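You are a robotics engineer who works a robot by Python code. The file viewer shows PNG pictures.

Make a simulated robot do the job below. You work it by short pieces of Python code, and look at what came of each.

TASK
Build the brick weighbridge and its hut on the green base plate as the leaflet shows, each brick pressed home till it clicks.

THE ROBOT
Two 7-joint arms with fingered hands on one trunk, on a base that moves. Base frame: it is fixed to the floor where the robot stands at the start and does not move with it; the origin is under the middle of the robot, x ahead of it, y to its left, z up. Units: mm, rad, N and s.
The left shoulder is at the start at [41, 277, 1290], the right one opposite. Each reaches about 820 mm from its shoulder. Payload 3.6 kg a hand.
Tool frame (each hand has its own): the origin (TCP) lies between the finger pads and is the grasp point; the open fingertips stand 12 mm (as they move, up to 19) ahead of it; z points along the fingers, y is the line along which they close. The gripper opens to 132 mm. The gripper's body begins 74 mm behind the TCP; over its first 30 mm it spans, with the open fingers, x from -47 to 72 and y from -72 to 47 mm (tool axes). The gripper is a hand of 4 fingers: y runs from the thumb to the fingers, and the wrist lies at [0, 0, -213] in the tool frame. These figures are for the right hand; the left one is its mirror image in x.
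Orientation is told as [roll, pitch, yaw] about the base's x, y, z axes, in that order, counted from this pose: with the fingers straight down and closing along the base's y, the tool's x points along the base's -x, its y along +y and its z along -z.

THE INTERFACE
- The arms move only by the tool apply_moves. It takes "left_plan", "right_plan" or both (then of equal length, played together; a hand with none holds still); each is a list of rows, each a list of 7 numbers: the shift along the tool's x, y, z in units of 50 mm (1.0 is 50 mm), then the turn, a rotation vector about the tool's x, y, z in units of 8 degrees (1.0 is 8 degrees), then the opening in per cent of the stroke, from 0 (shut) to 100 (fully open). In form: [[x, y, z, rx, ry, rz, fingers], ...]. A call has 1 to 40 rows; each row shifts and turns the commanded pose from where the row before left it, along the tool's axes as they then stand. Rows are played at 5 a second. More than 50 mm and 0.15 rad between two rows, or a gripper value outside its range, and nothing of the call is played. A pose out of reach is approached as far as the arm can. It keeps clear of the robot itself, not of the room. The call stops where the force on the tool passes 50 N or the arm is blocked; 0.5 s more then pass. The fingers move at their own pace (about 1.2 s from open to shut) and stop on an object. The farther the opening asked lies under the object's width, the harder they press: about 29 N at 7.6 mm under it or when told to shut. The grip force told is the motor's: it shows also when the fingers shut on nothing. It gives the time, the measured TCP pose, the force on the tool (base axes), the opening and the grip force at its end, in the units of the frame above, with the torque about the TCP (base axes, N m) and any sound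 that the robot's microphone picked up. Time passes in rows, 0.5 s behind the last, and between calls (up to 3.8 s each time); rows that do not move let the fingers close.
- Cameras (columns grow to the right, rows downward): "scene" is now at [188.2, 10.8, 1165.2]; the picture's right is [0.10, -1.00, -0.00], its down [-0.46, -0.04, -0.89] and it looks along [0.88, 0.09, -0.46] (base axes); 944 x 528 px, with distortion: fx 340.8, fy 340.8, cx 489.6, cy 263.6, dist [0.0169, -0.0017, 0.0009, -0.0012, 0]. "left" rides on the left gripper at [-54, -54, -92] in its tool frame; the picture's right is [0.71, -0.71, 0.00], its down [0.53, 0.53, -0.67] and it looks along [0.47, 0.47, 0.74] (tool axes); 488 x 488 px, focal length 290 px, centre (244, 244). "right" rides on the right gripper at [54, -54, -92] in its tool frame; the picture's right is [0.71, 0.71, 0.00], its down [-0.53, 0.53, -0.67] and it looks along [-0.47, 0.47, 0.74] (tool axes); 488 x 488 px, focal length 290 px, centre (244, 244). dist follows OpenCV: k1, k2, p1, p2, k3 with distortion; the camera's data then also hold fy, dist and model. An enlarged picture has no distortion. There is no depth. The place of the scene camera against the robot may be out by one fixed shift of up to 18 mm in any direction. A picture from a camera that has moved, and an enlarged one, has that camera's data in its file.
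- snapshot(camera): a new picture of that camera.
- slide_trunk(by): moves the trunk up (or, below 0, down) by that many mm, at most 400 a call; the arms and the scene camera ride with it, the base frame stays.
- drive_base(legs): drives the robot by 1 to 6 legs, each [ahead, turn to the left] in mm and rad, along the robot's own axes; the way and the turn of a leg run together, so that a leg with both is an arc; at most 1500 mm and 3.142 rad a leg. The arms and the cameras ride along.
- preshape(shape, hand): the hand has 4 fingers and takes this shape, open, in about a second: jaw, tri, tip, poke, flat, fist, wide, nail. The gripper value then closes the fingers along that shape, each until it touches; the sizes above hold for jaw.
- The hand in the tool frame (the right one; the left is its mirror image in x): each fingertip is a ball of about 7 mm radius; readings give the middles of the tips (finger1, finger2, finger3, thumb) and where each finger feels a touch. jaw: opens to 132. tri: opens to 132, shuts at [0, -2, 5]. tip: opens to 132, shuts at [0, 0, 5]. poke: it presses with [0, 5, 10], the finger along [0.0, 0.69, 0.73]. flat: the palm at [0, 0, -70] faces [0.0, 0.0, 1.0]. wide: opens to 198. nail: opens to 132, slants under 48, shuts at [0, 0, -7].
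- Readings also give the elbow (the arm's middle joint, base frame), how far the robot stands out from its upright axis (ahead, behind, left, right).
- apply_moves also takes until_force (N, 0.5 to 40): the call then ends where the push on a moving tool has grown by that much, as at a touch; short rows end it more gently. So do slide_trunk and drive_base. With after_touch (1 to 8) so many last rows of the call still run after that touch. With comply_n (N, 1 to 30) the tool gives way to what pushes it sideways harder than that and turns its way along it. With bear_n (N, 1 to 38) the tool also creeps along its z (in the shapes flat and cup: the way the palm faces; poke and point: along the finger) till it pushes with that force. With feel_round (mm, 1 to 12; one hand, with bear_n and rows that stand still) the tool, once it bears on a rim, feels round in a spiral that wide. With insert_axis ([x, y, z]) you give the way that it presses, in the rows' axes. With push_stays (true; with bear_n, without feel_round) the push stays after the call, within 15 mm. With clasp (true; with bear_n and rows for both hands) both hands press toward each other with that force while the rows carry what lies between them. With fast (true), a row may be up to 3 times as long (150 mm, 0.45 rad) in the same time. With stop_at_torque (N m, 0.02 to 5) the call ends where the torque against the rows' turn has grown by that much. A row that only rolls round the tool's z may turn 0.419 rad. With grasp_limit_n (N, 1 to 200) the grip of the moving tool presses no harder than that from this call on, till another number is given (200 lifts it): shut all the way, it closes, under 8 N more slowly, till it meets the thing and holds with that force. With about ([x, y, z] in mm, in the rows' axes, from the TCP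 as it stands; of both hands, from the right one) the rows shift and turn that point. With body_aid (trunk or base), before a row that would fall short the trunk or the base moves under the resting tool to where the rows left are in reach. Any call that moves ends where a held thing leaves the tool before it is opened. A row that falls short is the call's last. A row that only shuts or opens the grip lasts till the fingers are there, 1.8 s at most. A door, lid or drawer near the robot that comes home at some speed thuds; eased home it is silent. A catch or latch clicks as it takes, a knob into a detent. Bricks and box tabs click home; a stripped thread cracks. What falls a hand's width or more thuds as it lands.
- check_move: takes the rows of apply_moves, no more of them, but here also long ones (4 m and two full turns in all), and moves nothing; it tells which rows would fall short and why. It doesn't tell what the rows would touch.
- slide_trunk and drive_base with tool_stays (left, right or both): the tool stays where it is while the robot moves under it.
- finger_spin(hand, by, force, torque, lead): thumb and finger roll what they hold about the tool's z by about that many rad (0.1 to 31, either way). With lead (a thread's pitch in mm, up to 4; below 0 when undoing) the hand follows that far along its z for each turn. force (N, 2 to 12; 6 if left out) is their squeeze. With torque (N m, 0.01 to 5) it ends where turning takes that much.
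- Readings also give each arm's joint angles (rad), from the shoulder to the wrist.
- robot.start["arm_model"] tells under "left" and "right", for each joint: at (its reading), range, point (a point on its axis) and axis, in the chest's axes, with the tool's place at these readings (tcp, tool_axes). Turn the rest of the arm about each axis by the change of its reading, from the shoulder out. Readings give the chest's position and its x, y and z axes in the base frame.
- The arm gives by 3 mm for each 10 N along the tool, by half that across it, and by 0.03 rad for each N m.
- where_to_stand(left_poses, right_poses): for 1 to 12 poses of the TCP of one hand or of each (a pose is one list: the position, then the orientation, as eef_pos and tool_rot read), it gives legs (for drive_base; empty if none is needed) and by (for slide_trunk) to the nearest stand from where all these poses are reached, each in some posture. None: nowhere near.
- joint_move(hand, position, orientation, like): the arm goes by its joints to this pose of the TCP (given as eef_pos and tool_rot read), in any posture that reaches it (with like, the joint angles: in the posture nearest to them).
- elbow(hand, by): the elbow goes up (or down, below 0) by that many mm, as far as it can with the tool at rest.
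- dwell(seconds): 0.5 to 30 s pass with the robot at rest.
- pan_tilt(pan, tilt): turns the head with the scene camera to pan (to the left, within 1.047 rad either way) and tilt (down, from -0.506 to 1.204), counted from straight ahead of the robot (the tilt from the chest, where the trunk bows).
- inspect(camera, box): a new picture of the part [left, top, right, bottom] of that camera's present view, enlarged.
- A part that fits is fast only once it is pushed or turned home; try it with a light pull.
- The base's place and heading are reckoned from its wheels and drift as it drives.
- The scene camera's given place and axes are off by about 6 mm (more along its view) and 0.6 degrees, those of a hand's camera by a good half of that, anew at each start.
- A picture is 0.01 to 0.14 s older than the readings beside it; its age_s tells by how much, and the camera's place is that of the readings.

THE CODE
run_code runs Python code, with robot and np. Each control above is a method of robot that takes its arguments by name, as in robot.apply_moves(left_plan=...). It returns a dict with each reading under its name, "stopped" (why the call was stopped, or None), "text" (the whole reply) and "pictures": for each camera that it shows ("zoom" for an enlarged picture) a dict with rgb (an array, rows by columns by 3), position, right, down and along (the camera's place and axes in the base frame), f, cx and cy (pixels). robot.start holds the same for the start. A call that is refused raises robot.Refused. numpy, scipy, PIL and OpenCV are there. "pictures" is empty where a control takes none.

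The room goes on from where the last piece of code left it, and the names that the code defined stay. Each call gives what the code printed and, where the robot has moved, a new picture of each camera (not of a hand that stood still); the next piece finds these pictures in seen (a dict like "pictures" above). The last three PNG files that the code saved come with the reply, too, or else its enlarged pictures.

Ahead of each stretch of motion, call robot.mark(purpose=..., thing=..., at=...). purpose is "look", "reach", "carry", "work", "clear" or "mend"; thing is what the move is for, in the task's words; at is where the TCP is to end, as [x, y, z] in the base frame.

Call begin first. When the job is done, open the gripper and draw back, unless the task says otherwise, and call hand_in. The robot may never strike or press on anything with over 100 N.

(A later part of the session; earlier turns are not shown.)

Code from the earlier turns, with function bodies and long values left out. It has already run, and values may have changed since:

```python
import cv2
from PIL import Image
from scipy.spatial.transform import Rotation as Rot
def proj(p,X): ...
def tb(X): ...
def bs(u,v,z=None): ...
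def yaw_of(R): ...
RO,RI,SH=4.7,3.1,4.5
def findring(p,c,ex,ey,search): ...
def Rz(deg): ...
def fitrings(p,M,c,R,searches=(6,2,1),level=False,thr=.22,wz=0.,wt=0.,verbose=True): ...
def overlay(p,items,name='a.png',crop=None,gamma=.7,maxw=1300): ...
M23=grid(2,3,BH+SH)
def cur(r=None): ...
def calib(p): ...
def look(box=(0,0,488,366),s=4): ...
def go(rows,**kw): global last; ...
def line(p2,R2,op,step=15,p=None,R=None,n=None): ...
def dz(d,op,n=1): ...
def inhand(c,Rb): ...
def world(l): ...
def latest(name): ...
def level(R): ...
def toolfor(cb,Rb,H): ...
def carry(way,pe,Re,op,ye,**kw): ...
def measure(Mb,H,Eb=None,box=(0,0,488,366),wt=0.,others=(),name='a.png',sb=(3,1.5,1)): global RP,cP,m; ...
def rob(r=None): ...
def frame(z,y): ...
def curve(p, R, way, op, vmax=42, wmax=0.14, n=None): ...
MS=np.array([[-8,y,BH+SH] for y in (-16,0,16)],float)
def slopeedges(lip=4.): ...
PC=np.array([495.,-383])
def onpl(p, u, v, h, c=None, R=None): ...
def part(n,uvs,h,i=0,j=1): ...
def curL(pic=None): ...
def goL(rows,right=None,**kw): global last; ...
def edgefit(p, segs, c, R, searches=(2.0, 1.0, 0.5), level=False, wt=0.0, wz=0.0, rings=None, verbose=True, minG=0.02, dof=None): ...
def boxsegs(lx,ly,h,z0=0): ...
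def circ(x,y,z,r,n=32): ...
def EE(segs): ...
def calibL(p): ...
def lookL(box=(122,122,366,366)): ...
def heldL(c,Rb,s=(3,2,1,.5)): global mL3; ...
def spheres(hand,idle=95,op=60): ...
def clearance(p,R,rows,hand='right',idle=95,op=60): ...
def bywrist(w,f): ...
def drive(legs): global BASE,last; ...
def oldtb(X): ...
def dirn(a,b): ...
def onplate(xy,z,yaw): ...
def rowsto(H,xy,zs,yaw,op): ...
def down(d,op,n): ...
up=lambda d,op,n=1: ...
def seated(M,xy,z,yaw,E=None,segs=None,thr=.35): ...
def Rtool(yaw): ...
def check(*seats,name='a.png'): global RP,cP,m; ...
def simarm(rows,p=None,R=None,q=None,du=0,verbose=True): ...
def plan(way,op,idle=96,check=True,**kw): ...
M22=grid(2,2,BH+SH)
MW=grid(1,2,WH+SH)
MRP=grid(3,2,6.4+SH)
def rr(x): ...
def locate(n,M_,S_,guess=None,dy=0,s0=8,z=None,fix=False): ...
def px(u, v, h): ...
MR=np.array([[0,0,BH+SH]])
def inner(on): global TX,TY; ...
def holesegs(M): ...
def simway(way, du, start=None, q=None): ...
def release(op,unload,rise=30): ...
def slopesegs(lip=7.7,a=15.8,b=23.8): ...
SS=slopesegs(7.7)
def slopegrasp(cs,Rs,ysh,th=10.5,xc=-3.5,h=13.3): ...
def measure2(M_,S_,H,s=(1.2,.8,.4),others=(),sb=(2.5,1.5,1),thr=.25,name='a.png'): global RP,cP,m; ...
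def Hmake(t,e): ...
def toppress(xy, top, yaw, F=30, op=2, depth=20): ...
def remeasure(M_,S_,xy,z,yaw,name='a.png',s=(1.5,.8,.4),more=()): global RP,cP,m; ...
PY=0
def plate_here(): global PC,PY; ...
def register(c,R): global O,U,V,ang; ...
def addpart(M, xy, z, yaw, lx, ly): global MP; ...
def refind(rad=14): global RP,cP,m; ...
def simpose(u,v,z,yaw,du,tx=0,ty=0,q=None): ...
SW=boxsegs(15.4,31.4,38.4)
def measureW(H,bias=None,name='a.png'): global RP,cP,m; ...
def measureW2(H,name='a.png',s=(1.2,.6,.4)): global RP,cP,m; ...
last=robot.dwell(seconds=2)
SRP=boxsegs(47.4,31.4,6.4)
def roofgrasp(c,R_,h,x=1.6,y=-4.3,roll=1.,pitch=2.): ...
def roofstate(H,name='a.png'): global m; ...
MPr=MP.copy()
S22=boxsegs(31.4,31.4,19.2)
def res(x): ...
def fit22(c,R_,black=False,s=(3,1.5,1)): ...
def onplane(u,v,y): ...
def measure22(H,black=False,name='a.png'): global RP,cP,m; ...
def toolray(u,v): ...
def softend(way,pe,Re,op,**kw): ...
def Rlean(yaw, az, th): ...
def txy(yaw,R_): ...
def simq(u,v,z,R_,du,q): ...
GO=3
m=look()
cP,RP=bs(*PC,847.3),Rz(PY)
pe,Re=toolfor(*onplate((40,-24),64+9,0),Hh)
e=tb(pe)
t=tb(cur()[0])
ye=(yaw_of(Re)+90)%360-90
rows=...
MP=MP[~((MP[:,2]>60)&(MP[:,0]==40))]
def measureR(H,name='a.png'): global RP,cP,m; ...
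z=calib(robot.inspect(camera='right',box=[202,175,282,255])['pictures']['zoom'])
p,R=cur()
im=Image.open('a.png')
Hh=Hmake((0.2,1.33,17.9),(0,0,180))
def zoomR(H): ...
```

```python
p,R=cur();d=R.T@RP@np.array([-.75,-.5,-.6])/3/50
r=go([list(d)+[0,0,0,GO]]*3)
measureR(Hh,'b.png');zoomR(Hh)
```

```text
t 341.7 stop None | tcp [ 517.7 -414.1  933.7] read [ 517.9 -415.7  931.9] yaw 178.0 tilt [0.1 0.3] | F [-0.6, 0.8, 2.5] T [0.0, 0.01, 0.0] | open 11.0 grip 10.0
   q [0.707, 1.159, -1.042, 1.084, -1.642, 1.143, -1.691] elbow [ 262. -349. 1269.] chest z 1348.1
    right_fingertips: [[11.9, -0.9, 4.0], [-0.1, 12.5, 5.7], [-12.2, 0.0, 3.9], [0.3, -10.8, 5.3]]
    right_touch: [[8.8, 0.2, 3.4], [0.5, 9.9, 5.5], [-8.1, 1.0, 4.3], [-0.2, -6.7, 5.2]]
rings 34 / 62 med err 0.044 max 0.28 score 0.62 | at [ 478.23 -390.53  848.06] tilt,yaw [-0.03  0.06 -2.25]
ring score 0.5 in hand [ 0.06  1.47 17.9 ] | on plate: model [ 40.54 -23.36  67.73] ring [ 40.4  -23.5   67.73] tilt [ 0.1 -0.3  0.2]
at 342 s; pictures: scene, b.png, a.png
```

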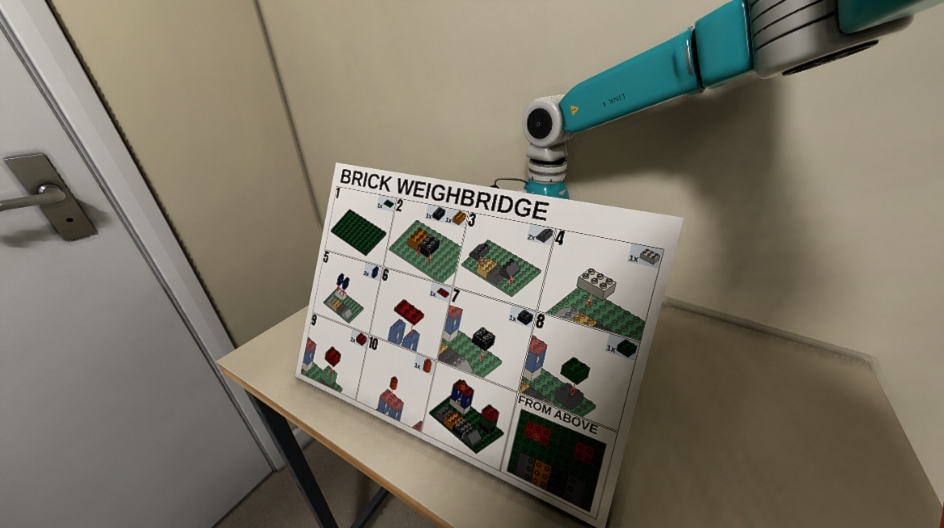

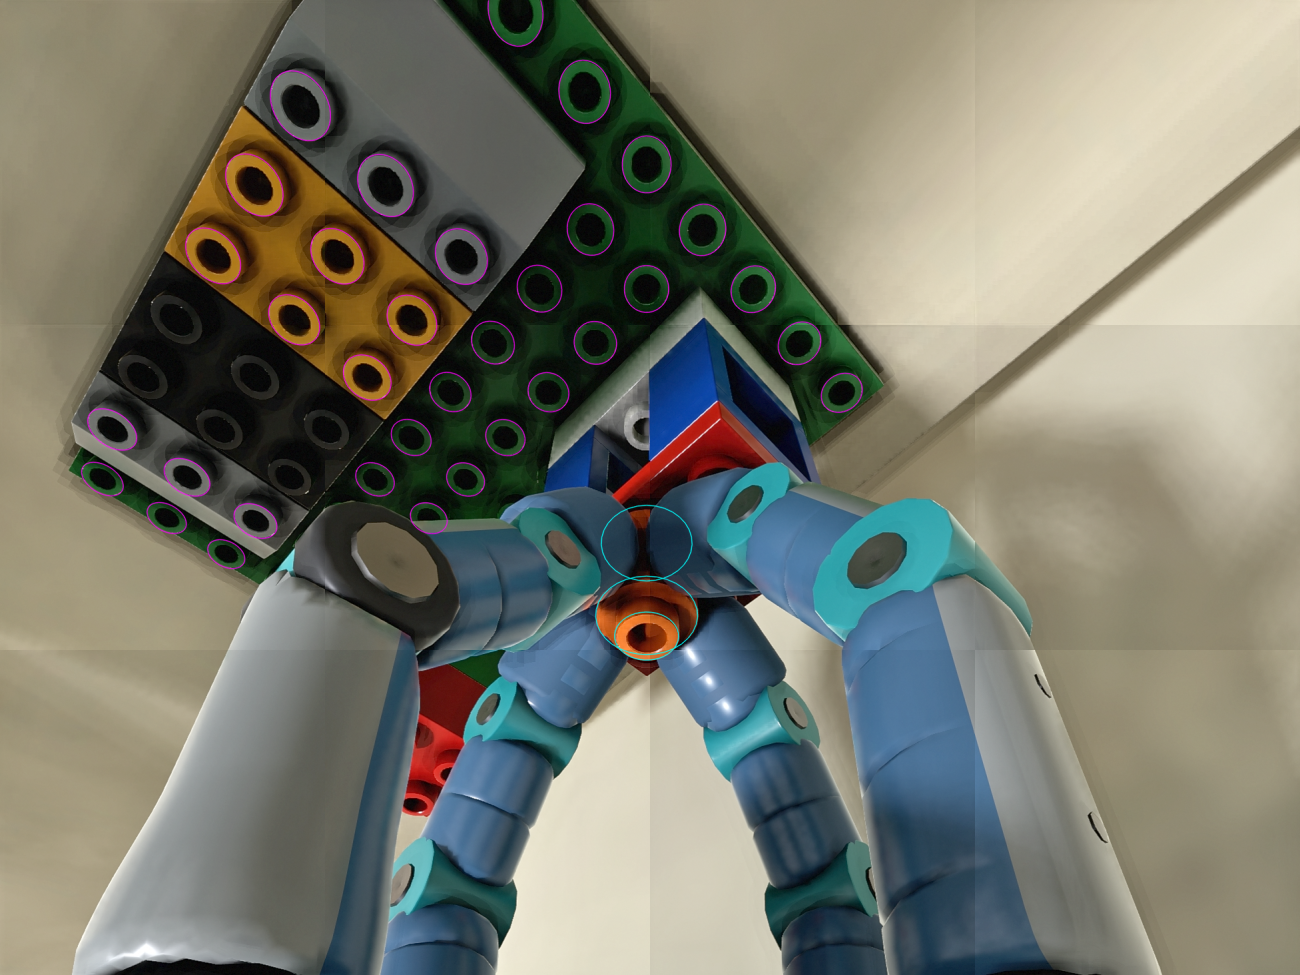

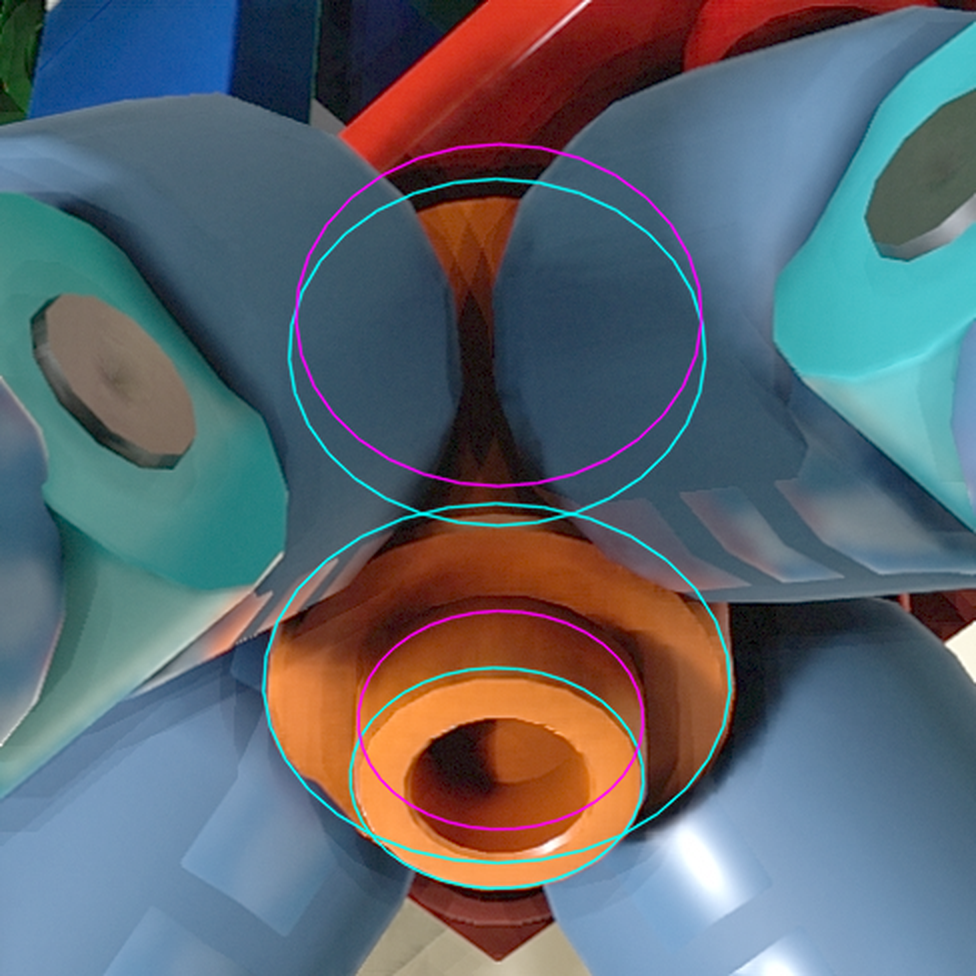

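```python
robot.mark(purpose='work',thing='orange round 1x1 (press home)',at=[float(x) for x in toolfor(*onplate((40,-24),64,0),Hh)[0]])
r=go(down(7.5,GO,8),until_force=8,grasp_limit_n=14)
measureR(Hh,'b.png');zoomR(Hh)
```

```text
t 343.8 stop None | tcp [ 518.7 -415.2  928.5] read [ 517.8 -415.3  928.5] yaw 177.9 tilt [-0.2  0.5] | F [1.0, 1.7, 7.2] T [-0.02, 0.02, -0.01] | open 11.5 grip 14.1
   q [0.703, 1.152, -1.044, 1.073, -1.646, 1.136, -1.693] elbow [ 261. -345. 1262.] chest z 1347.2
    right_fingertips: [[10.6, 0.3, 4.6], [-0.1, 12.5, 5.7], [-10.8, -0.3, 4.4], [0.3, -10.8, 5.3]]
    right_touch: [[8.0, 0.5, 3.8], [-0.3, 10.1, 5.5], [-7.0, 1.3, 4.5], [-0.2, -6.3, 4.7]]
    heard: click
rings 33 / 62 med err 0.042 max 0.23 score 0.61 | at [ 479.33 -392.02  846.37] tilt,yaw [-0.14 -0.01 -2.29]
ring score 0.55 in hand [-0.25  2.04 17.9 ] | on plate: model [ 40.67 -23.14  64.21] ring [ 40.23 -23.86  64.2 ] tilt [-0.  -0.4  0.2]
at 344 s; pictures: scene, right, b.png, a.png
```

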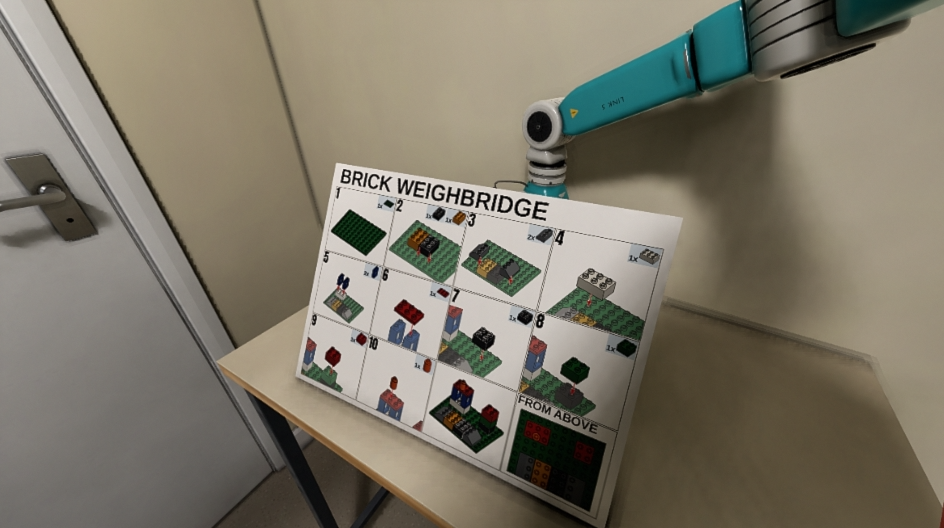

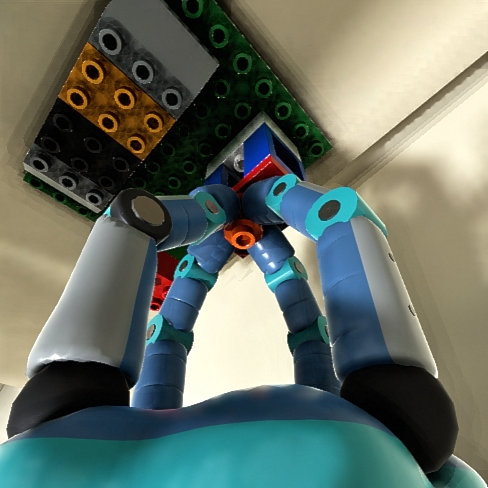

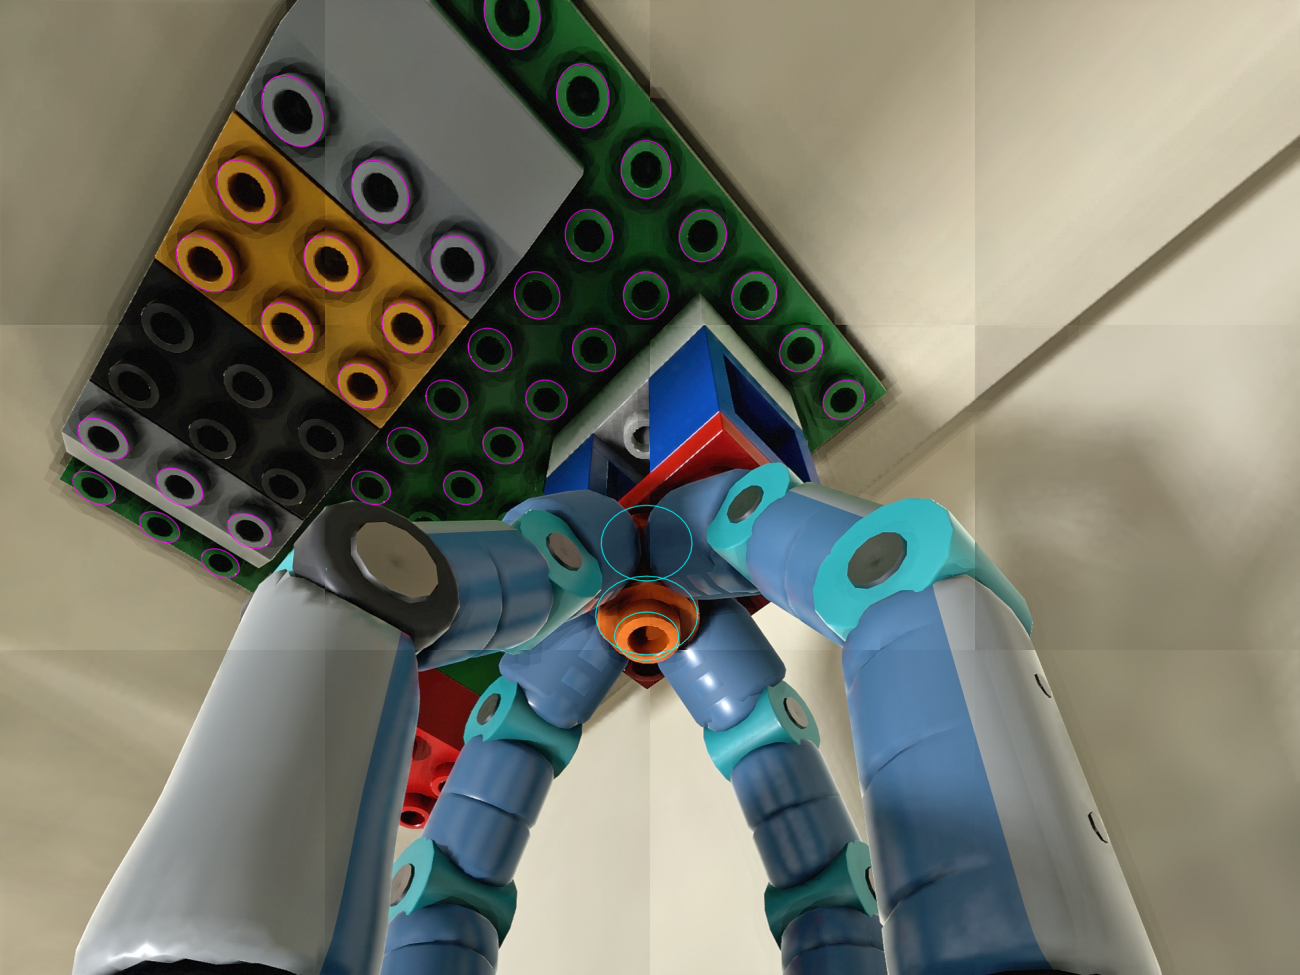

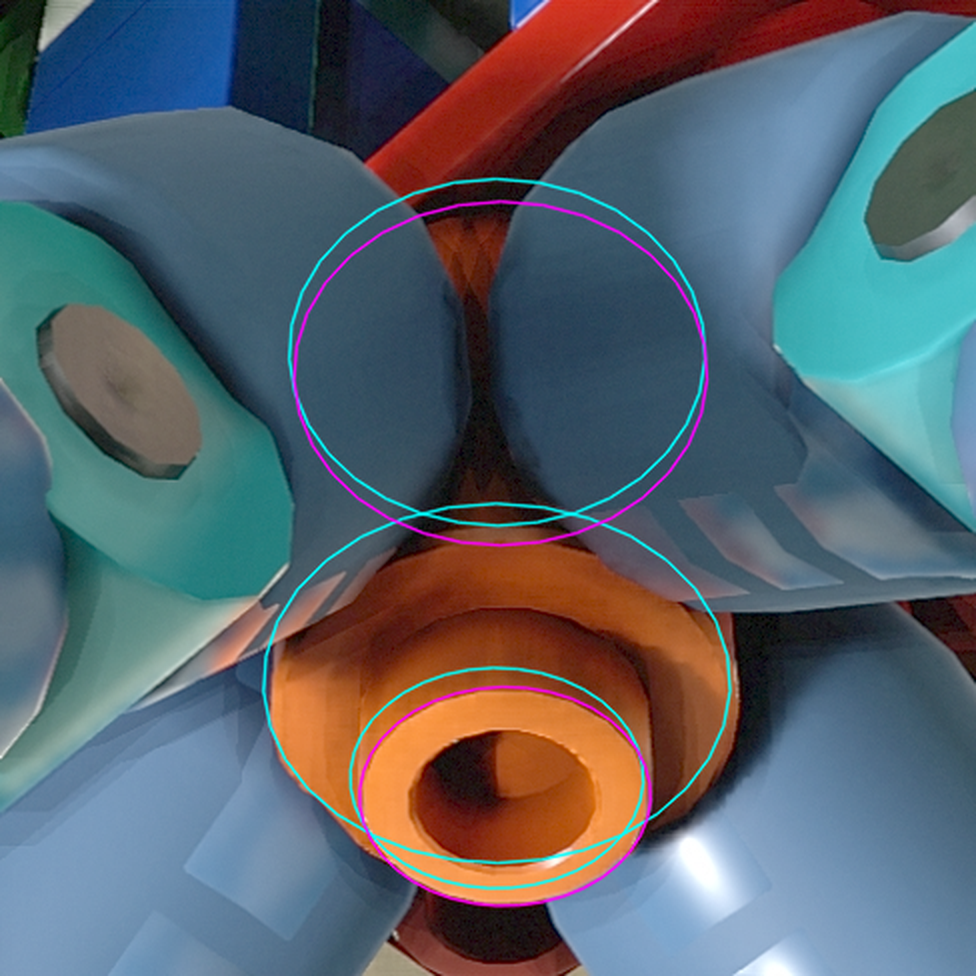

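```python
robot.mark(purpose='clear',thing='orange round 1x1',at=[float(x) for x in bs(492,-372,1000)])
r=release(22,3,rise=26)
rows=plan([[508,-395,985,178],[492,-372,1000,178]],80,idle=60,vmax=25,check=False)
r=go(rows)
m=look();cP,RP,ok=fitrings(m,MP,cP,RP,searches=(6,3,1.5,1),thr=.35)
S23b=boxsegs(31.4,47.4,19.2)
parts=[(M23,(16,40),0,0,S23b),(M23,(-16,40),0,0,S23b),(MS,(48,40),0,0,SS),(MS,(-48,40),0,180,SS),(M23,(40,-32),0,90,S23b),(MW,(24,-32),19.2,0,SW),(MW,(56,-32),19.2,0,SW),(MRP,(40,-32),57.6,0,SRP),(M22,(-48,-32),0,0,S22),(M22,(-48,-32),19.2,0,S22),(M22,(-48,-32),38.4,0,S22),(MR,(40,-24),64,0,[(circ(0,0,19.2,7.7),None)])]
def visible(S_,c,R_):
    pc=np.array(m['position']);return [np.array(s[0],float) for s in S_ if s[1] is None or any((R_@np.array(n,float))@(pc-c)>0 for n in s[1])]
its=[(*onplate(xy,z,yw),None,visible(S_,*onplate(xy,z,yw)),(0,255,255)) for M_,xy,z,yw,S_ in parts]
overlay(m,its,'a.png',crop='auto',gamma=.55);overlay(m,[(c,R_,None,[e[:1] for e in E],col) for c,R_,_,E,col in its],'b.png',crop='auto',gamma=.55)
for M_,xy,z,yw,S_ in [parts[i] for i in (0,1,7,10)]: seated(M_,xy,z,yw,thr=.25)
print(np.round(tb(cP),1))
```

```text
t 346.0 stop None | tcp [ 517.7 -413.3  954.5] read [ 516.9 -415.   953.6] yaw 178.1 tilt [0.  0.3] | F [-0.5, 0.3, -0.1] T [0.03, 0.0, 0.0] | open 29.1 grip 0.0
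   q [0.719, 1.204, -1.033, 1.147, -1.635, 1.175, -1.663] elbow [ 256. -353. 1279.] chest z 1348.5
    right_fingertips: [[22.3, 0.5, 5.3], [0.3, 22.2, 5.2], [-21.0, -0.5, 5.1], [0.2, -21.0, 4.3]]
4 rows; clear of leaflet 94 (row 3 ) of wall 2 (row 0 )
sim: err 0.0 arm-leaflet 148 elbow-wall 59 min|q6| 1.19 margin 0.79 end q [ 0.7   1.37 -1.02  1.51 -1.65  1.21 -1.43] elbow [ 221. -370. 1316.]
t 347.2 stop None | tcp [ 492.5 -373.6 1001.5] read [ 490.9 -375.1 1000.3] yaw 178.0 tilt [-0.4 -0.1] | F [1.0, 0.2, -0.6] T [0.02, -0.01, 0.02] | open 102.7 grip 0.0
   q [0.695, 1.381, -1.016, 1.517, -1.648, 1.213, -1.435] elbow [ 218. -373. 1318.] chest z 1348.5
    right_fingertips: [[59.6, -0.1, 4.5], [-0.9, 59.4, 4.5], [-59.6, -0.1, 4.6], [-0.1, -58.8, 4.8]]
rings 48 / 62 med err 0.044 max 0.17 score 0.62 | at [ 479.11 -391.87  848.13] tilt,yaw [ 0.03  0.02 -2.33]
  seat (16, 40) rings 6 off [0.19 0.02 0.11] rot [ 0.01 -0.42  0.02]
  seat (-16, 40) rings 6 off [0.21 0.09 0.24] rot [ 0.08 -0.33 -0.07]
  seat (40, -32) rings 4 off [0.08 0.19 0.26] rot [ 0.09 -0.22 -0.04]
  seat (-48, -32) rings 4 off [0.26 0.21 0.17] rot [ 0.12 -0.09 -0.12]
[ 479.1 -391.9  848.1]
at 347 s; pictures: scene, right, a.png, b.png
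```

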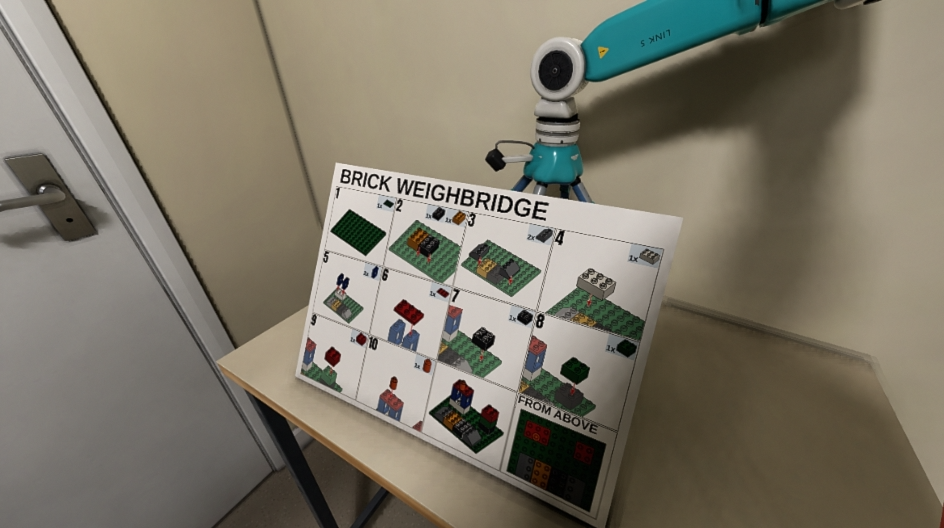

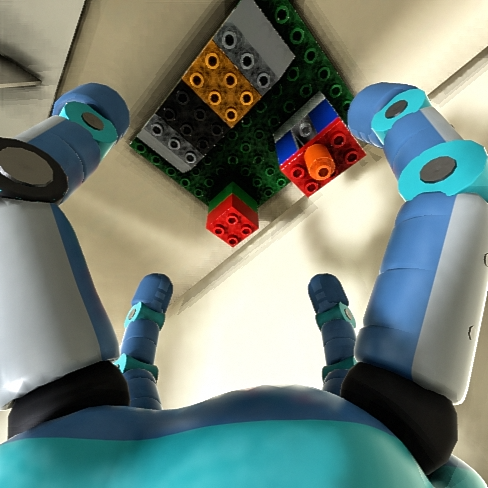

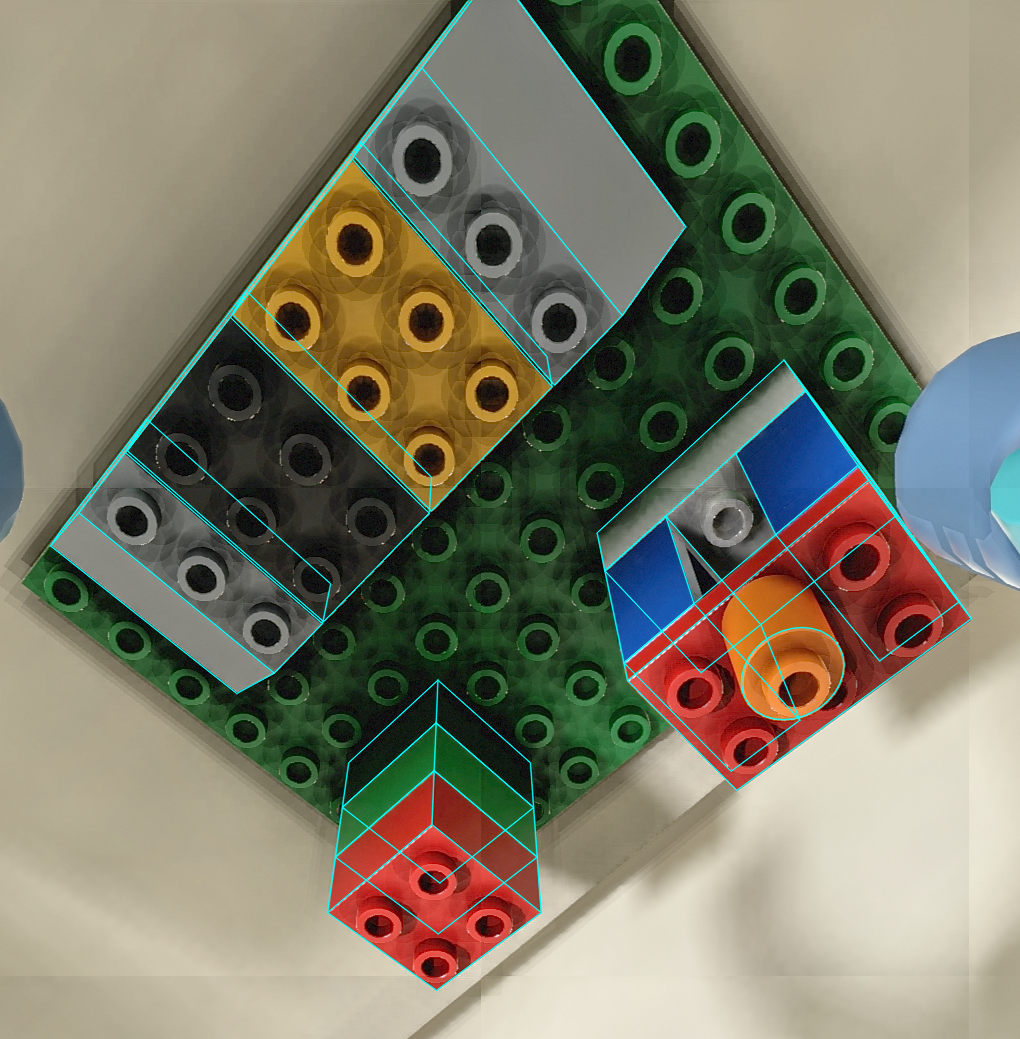

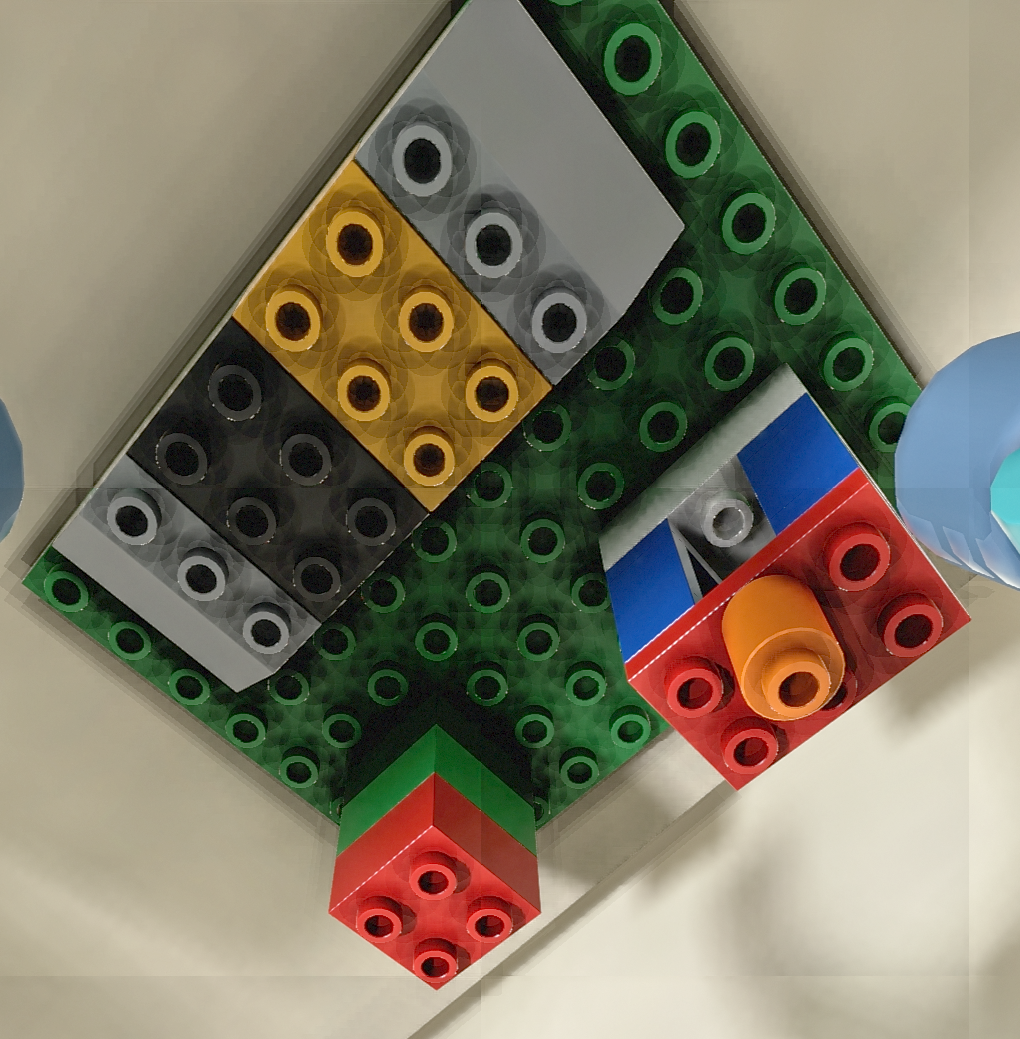

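```python
z=robot.inspect(camera='scene',box=[495,385,625,525])['pictures']['zoom']['rgb']
a=(255*(z/255.)**.45).astype(np.uint8);a=cv2.resize(a,(760,800),interpolation=cv2.INTER_CUBIC)
# my build, seen as the reader stands: +x to the left, +y (front) down
X,Y=np.meshgrid(np.linspace(95,-95,760),np.linspace(-100,100,800));Hm=np.zeros_like(X)
for (cx,cy,lx,ly,h) in [(0,40,96,48,19.2),(40,-32,48,32,64),(-48,-32,32,32,57.6)]: Hm[(abs(X-cx)<lx/2)&(abs(Y-cy)<ly/2)]=h
Hm[(X-40)**2+(Y+24)**2<7.7**2]=83.2
uv=proj(m,cP+np.c_[X.ravel(),Y.ravel(),Hm.ravel()]@RP.T).astype(np.float32).reshape(800,760,2)
b=cv2.remap((255*(m['rgb']/255.)**.6).astype(np.uint8),uv[...,0],uv[...,1],cv2.INTER_LINEAR)
Image.fromarray(np.hstack([a,b])).save('a.png')
print(last['right_opening'],last['left_opening'],np.round(tb(last['left_eef_pos'])),np.round(tb(last['right_eef_pos'])))
```

```text
102.7 66.3 [ 593.  260. 1228.] [ 491. -375. 1000.]
at 347 s; pictures: a.png
```

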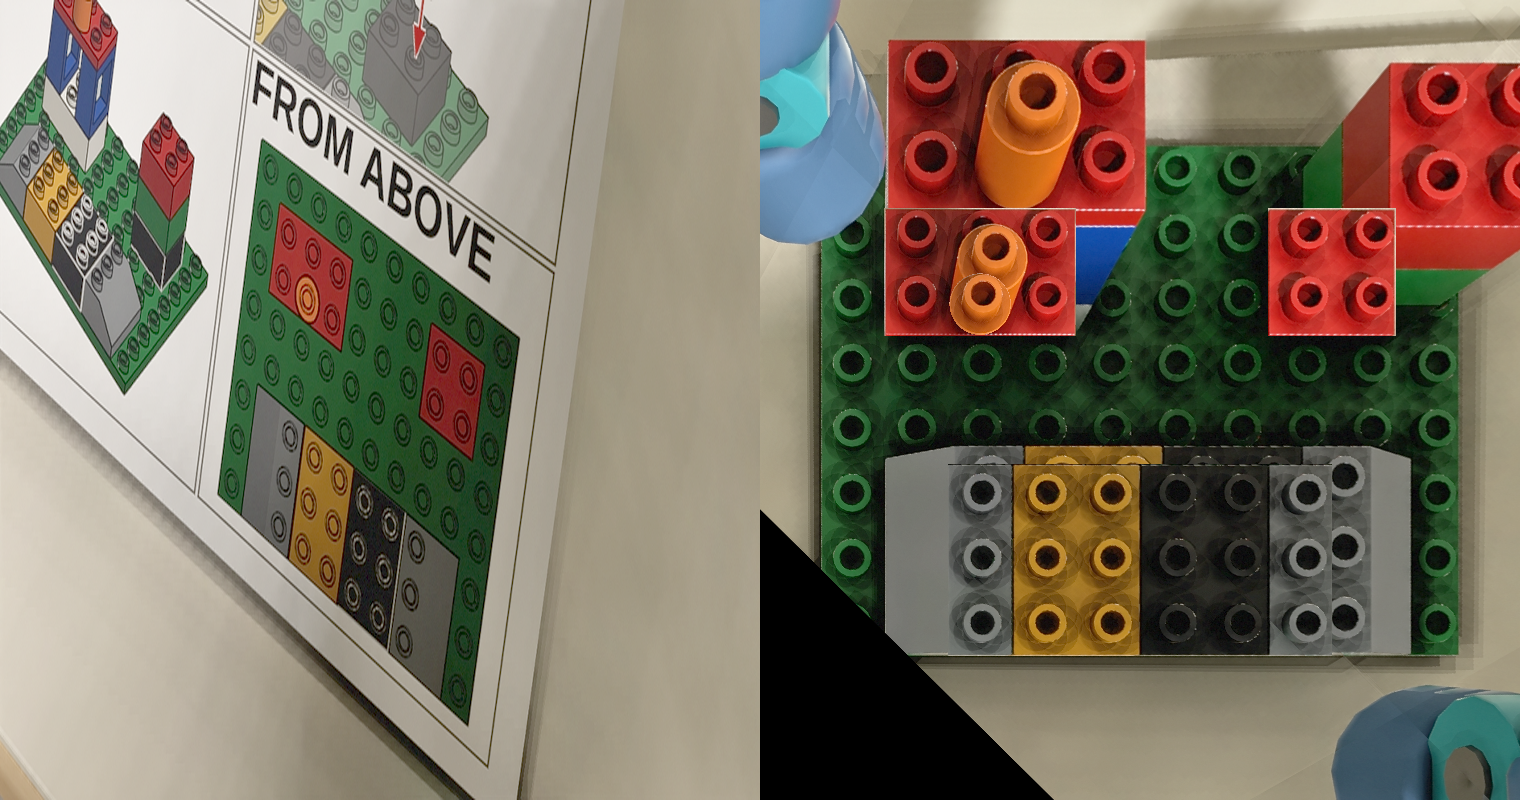

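```python
from PIL import Image
r1 = robot.snapshot(camera="scene")
r2 = robot.snapshot(camera="right")
Image.fromarray(np.asarray(r1["pictures"]["scene"]["rgb"]).astype(np.uint8)).save("final_scene.png")
Image.fromarray(np.asarray(r2["pictures"]["right"]["rgb"]).astype(np.uint8)).resize((976,976), Image.LANCZOS).save("final_right.png")
print(r2["text"][:1500])
```

```text
taken
at 347 s; pictures: final_scene.png, final_right.png
```

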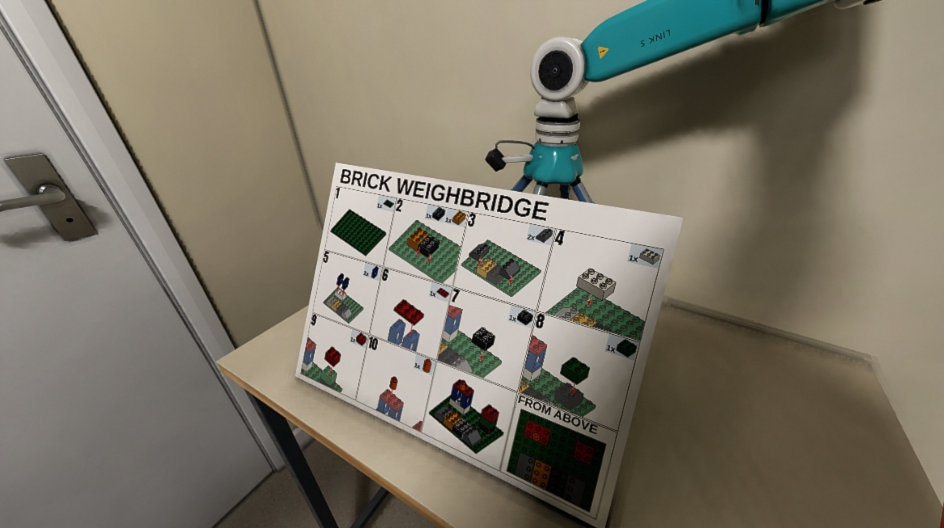

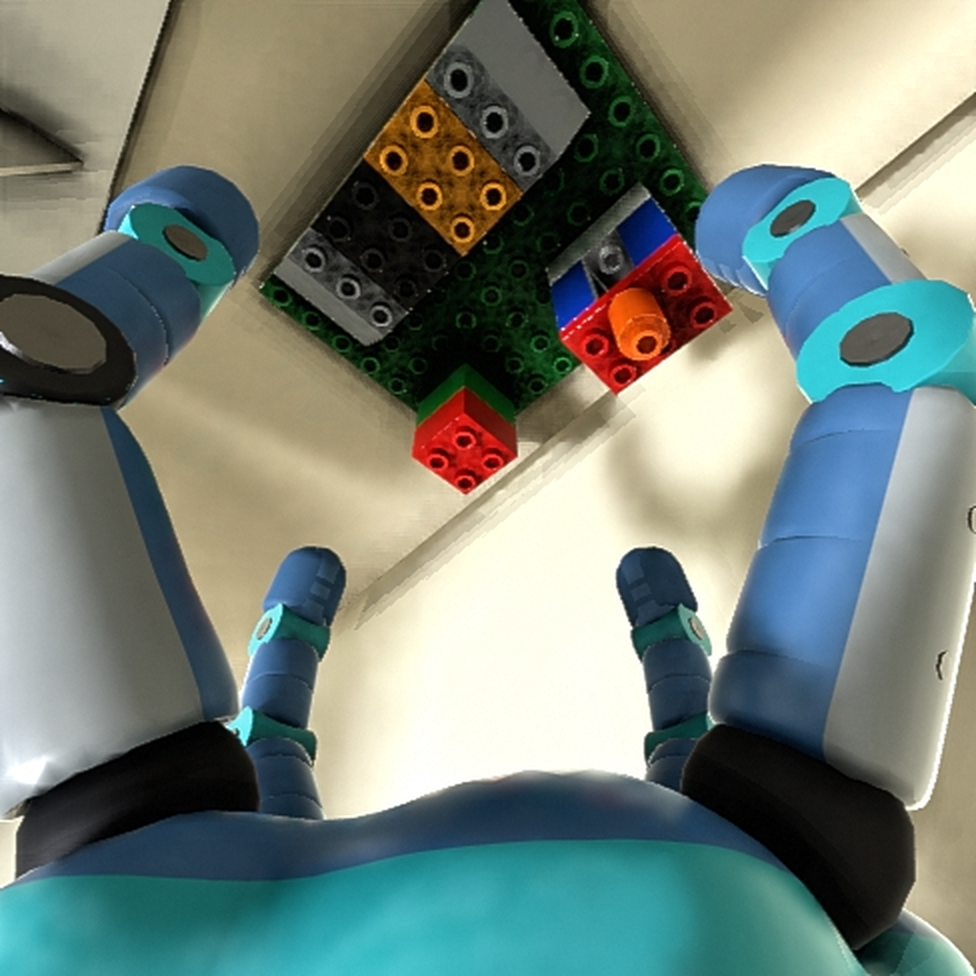

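Request:
hand_in()

```text
Handed in.
```

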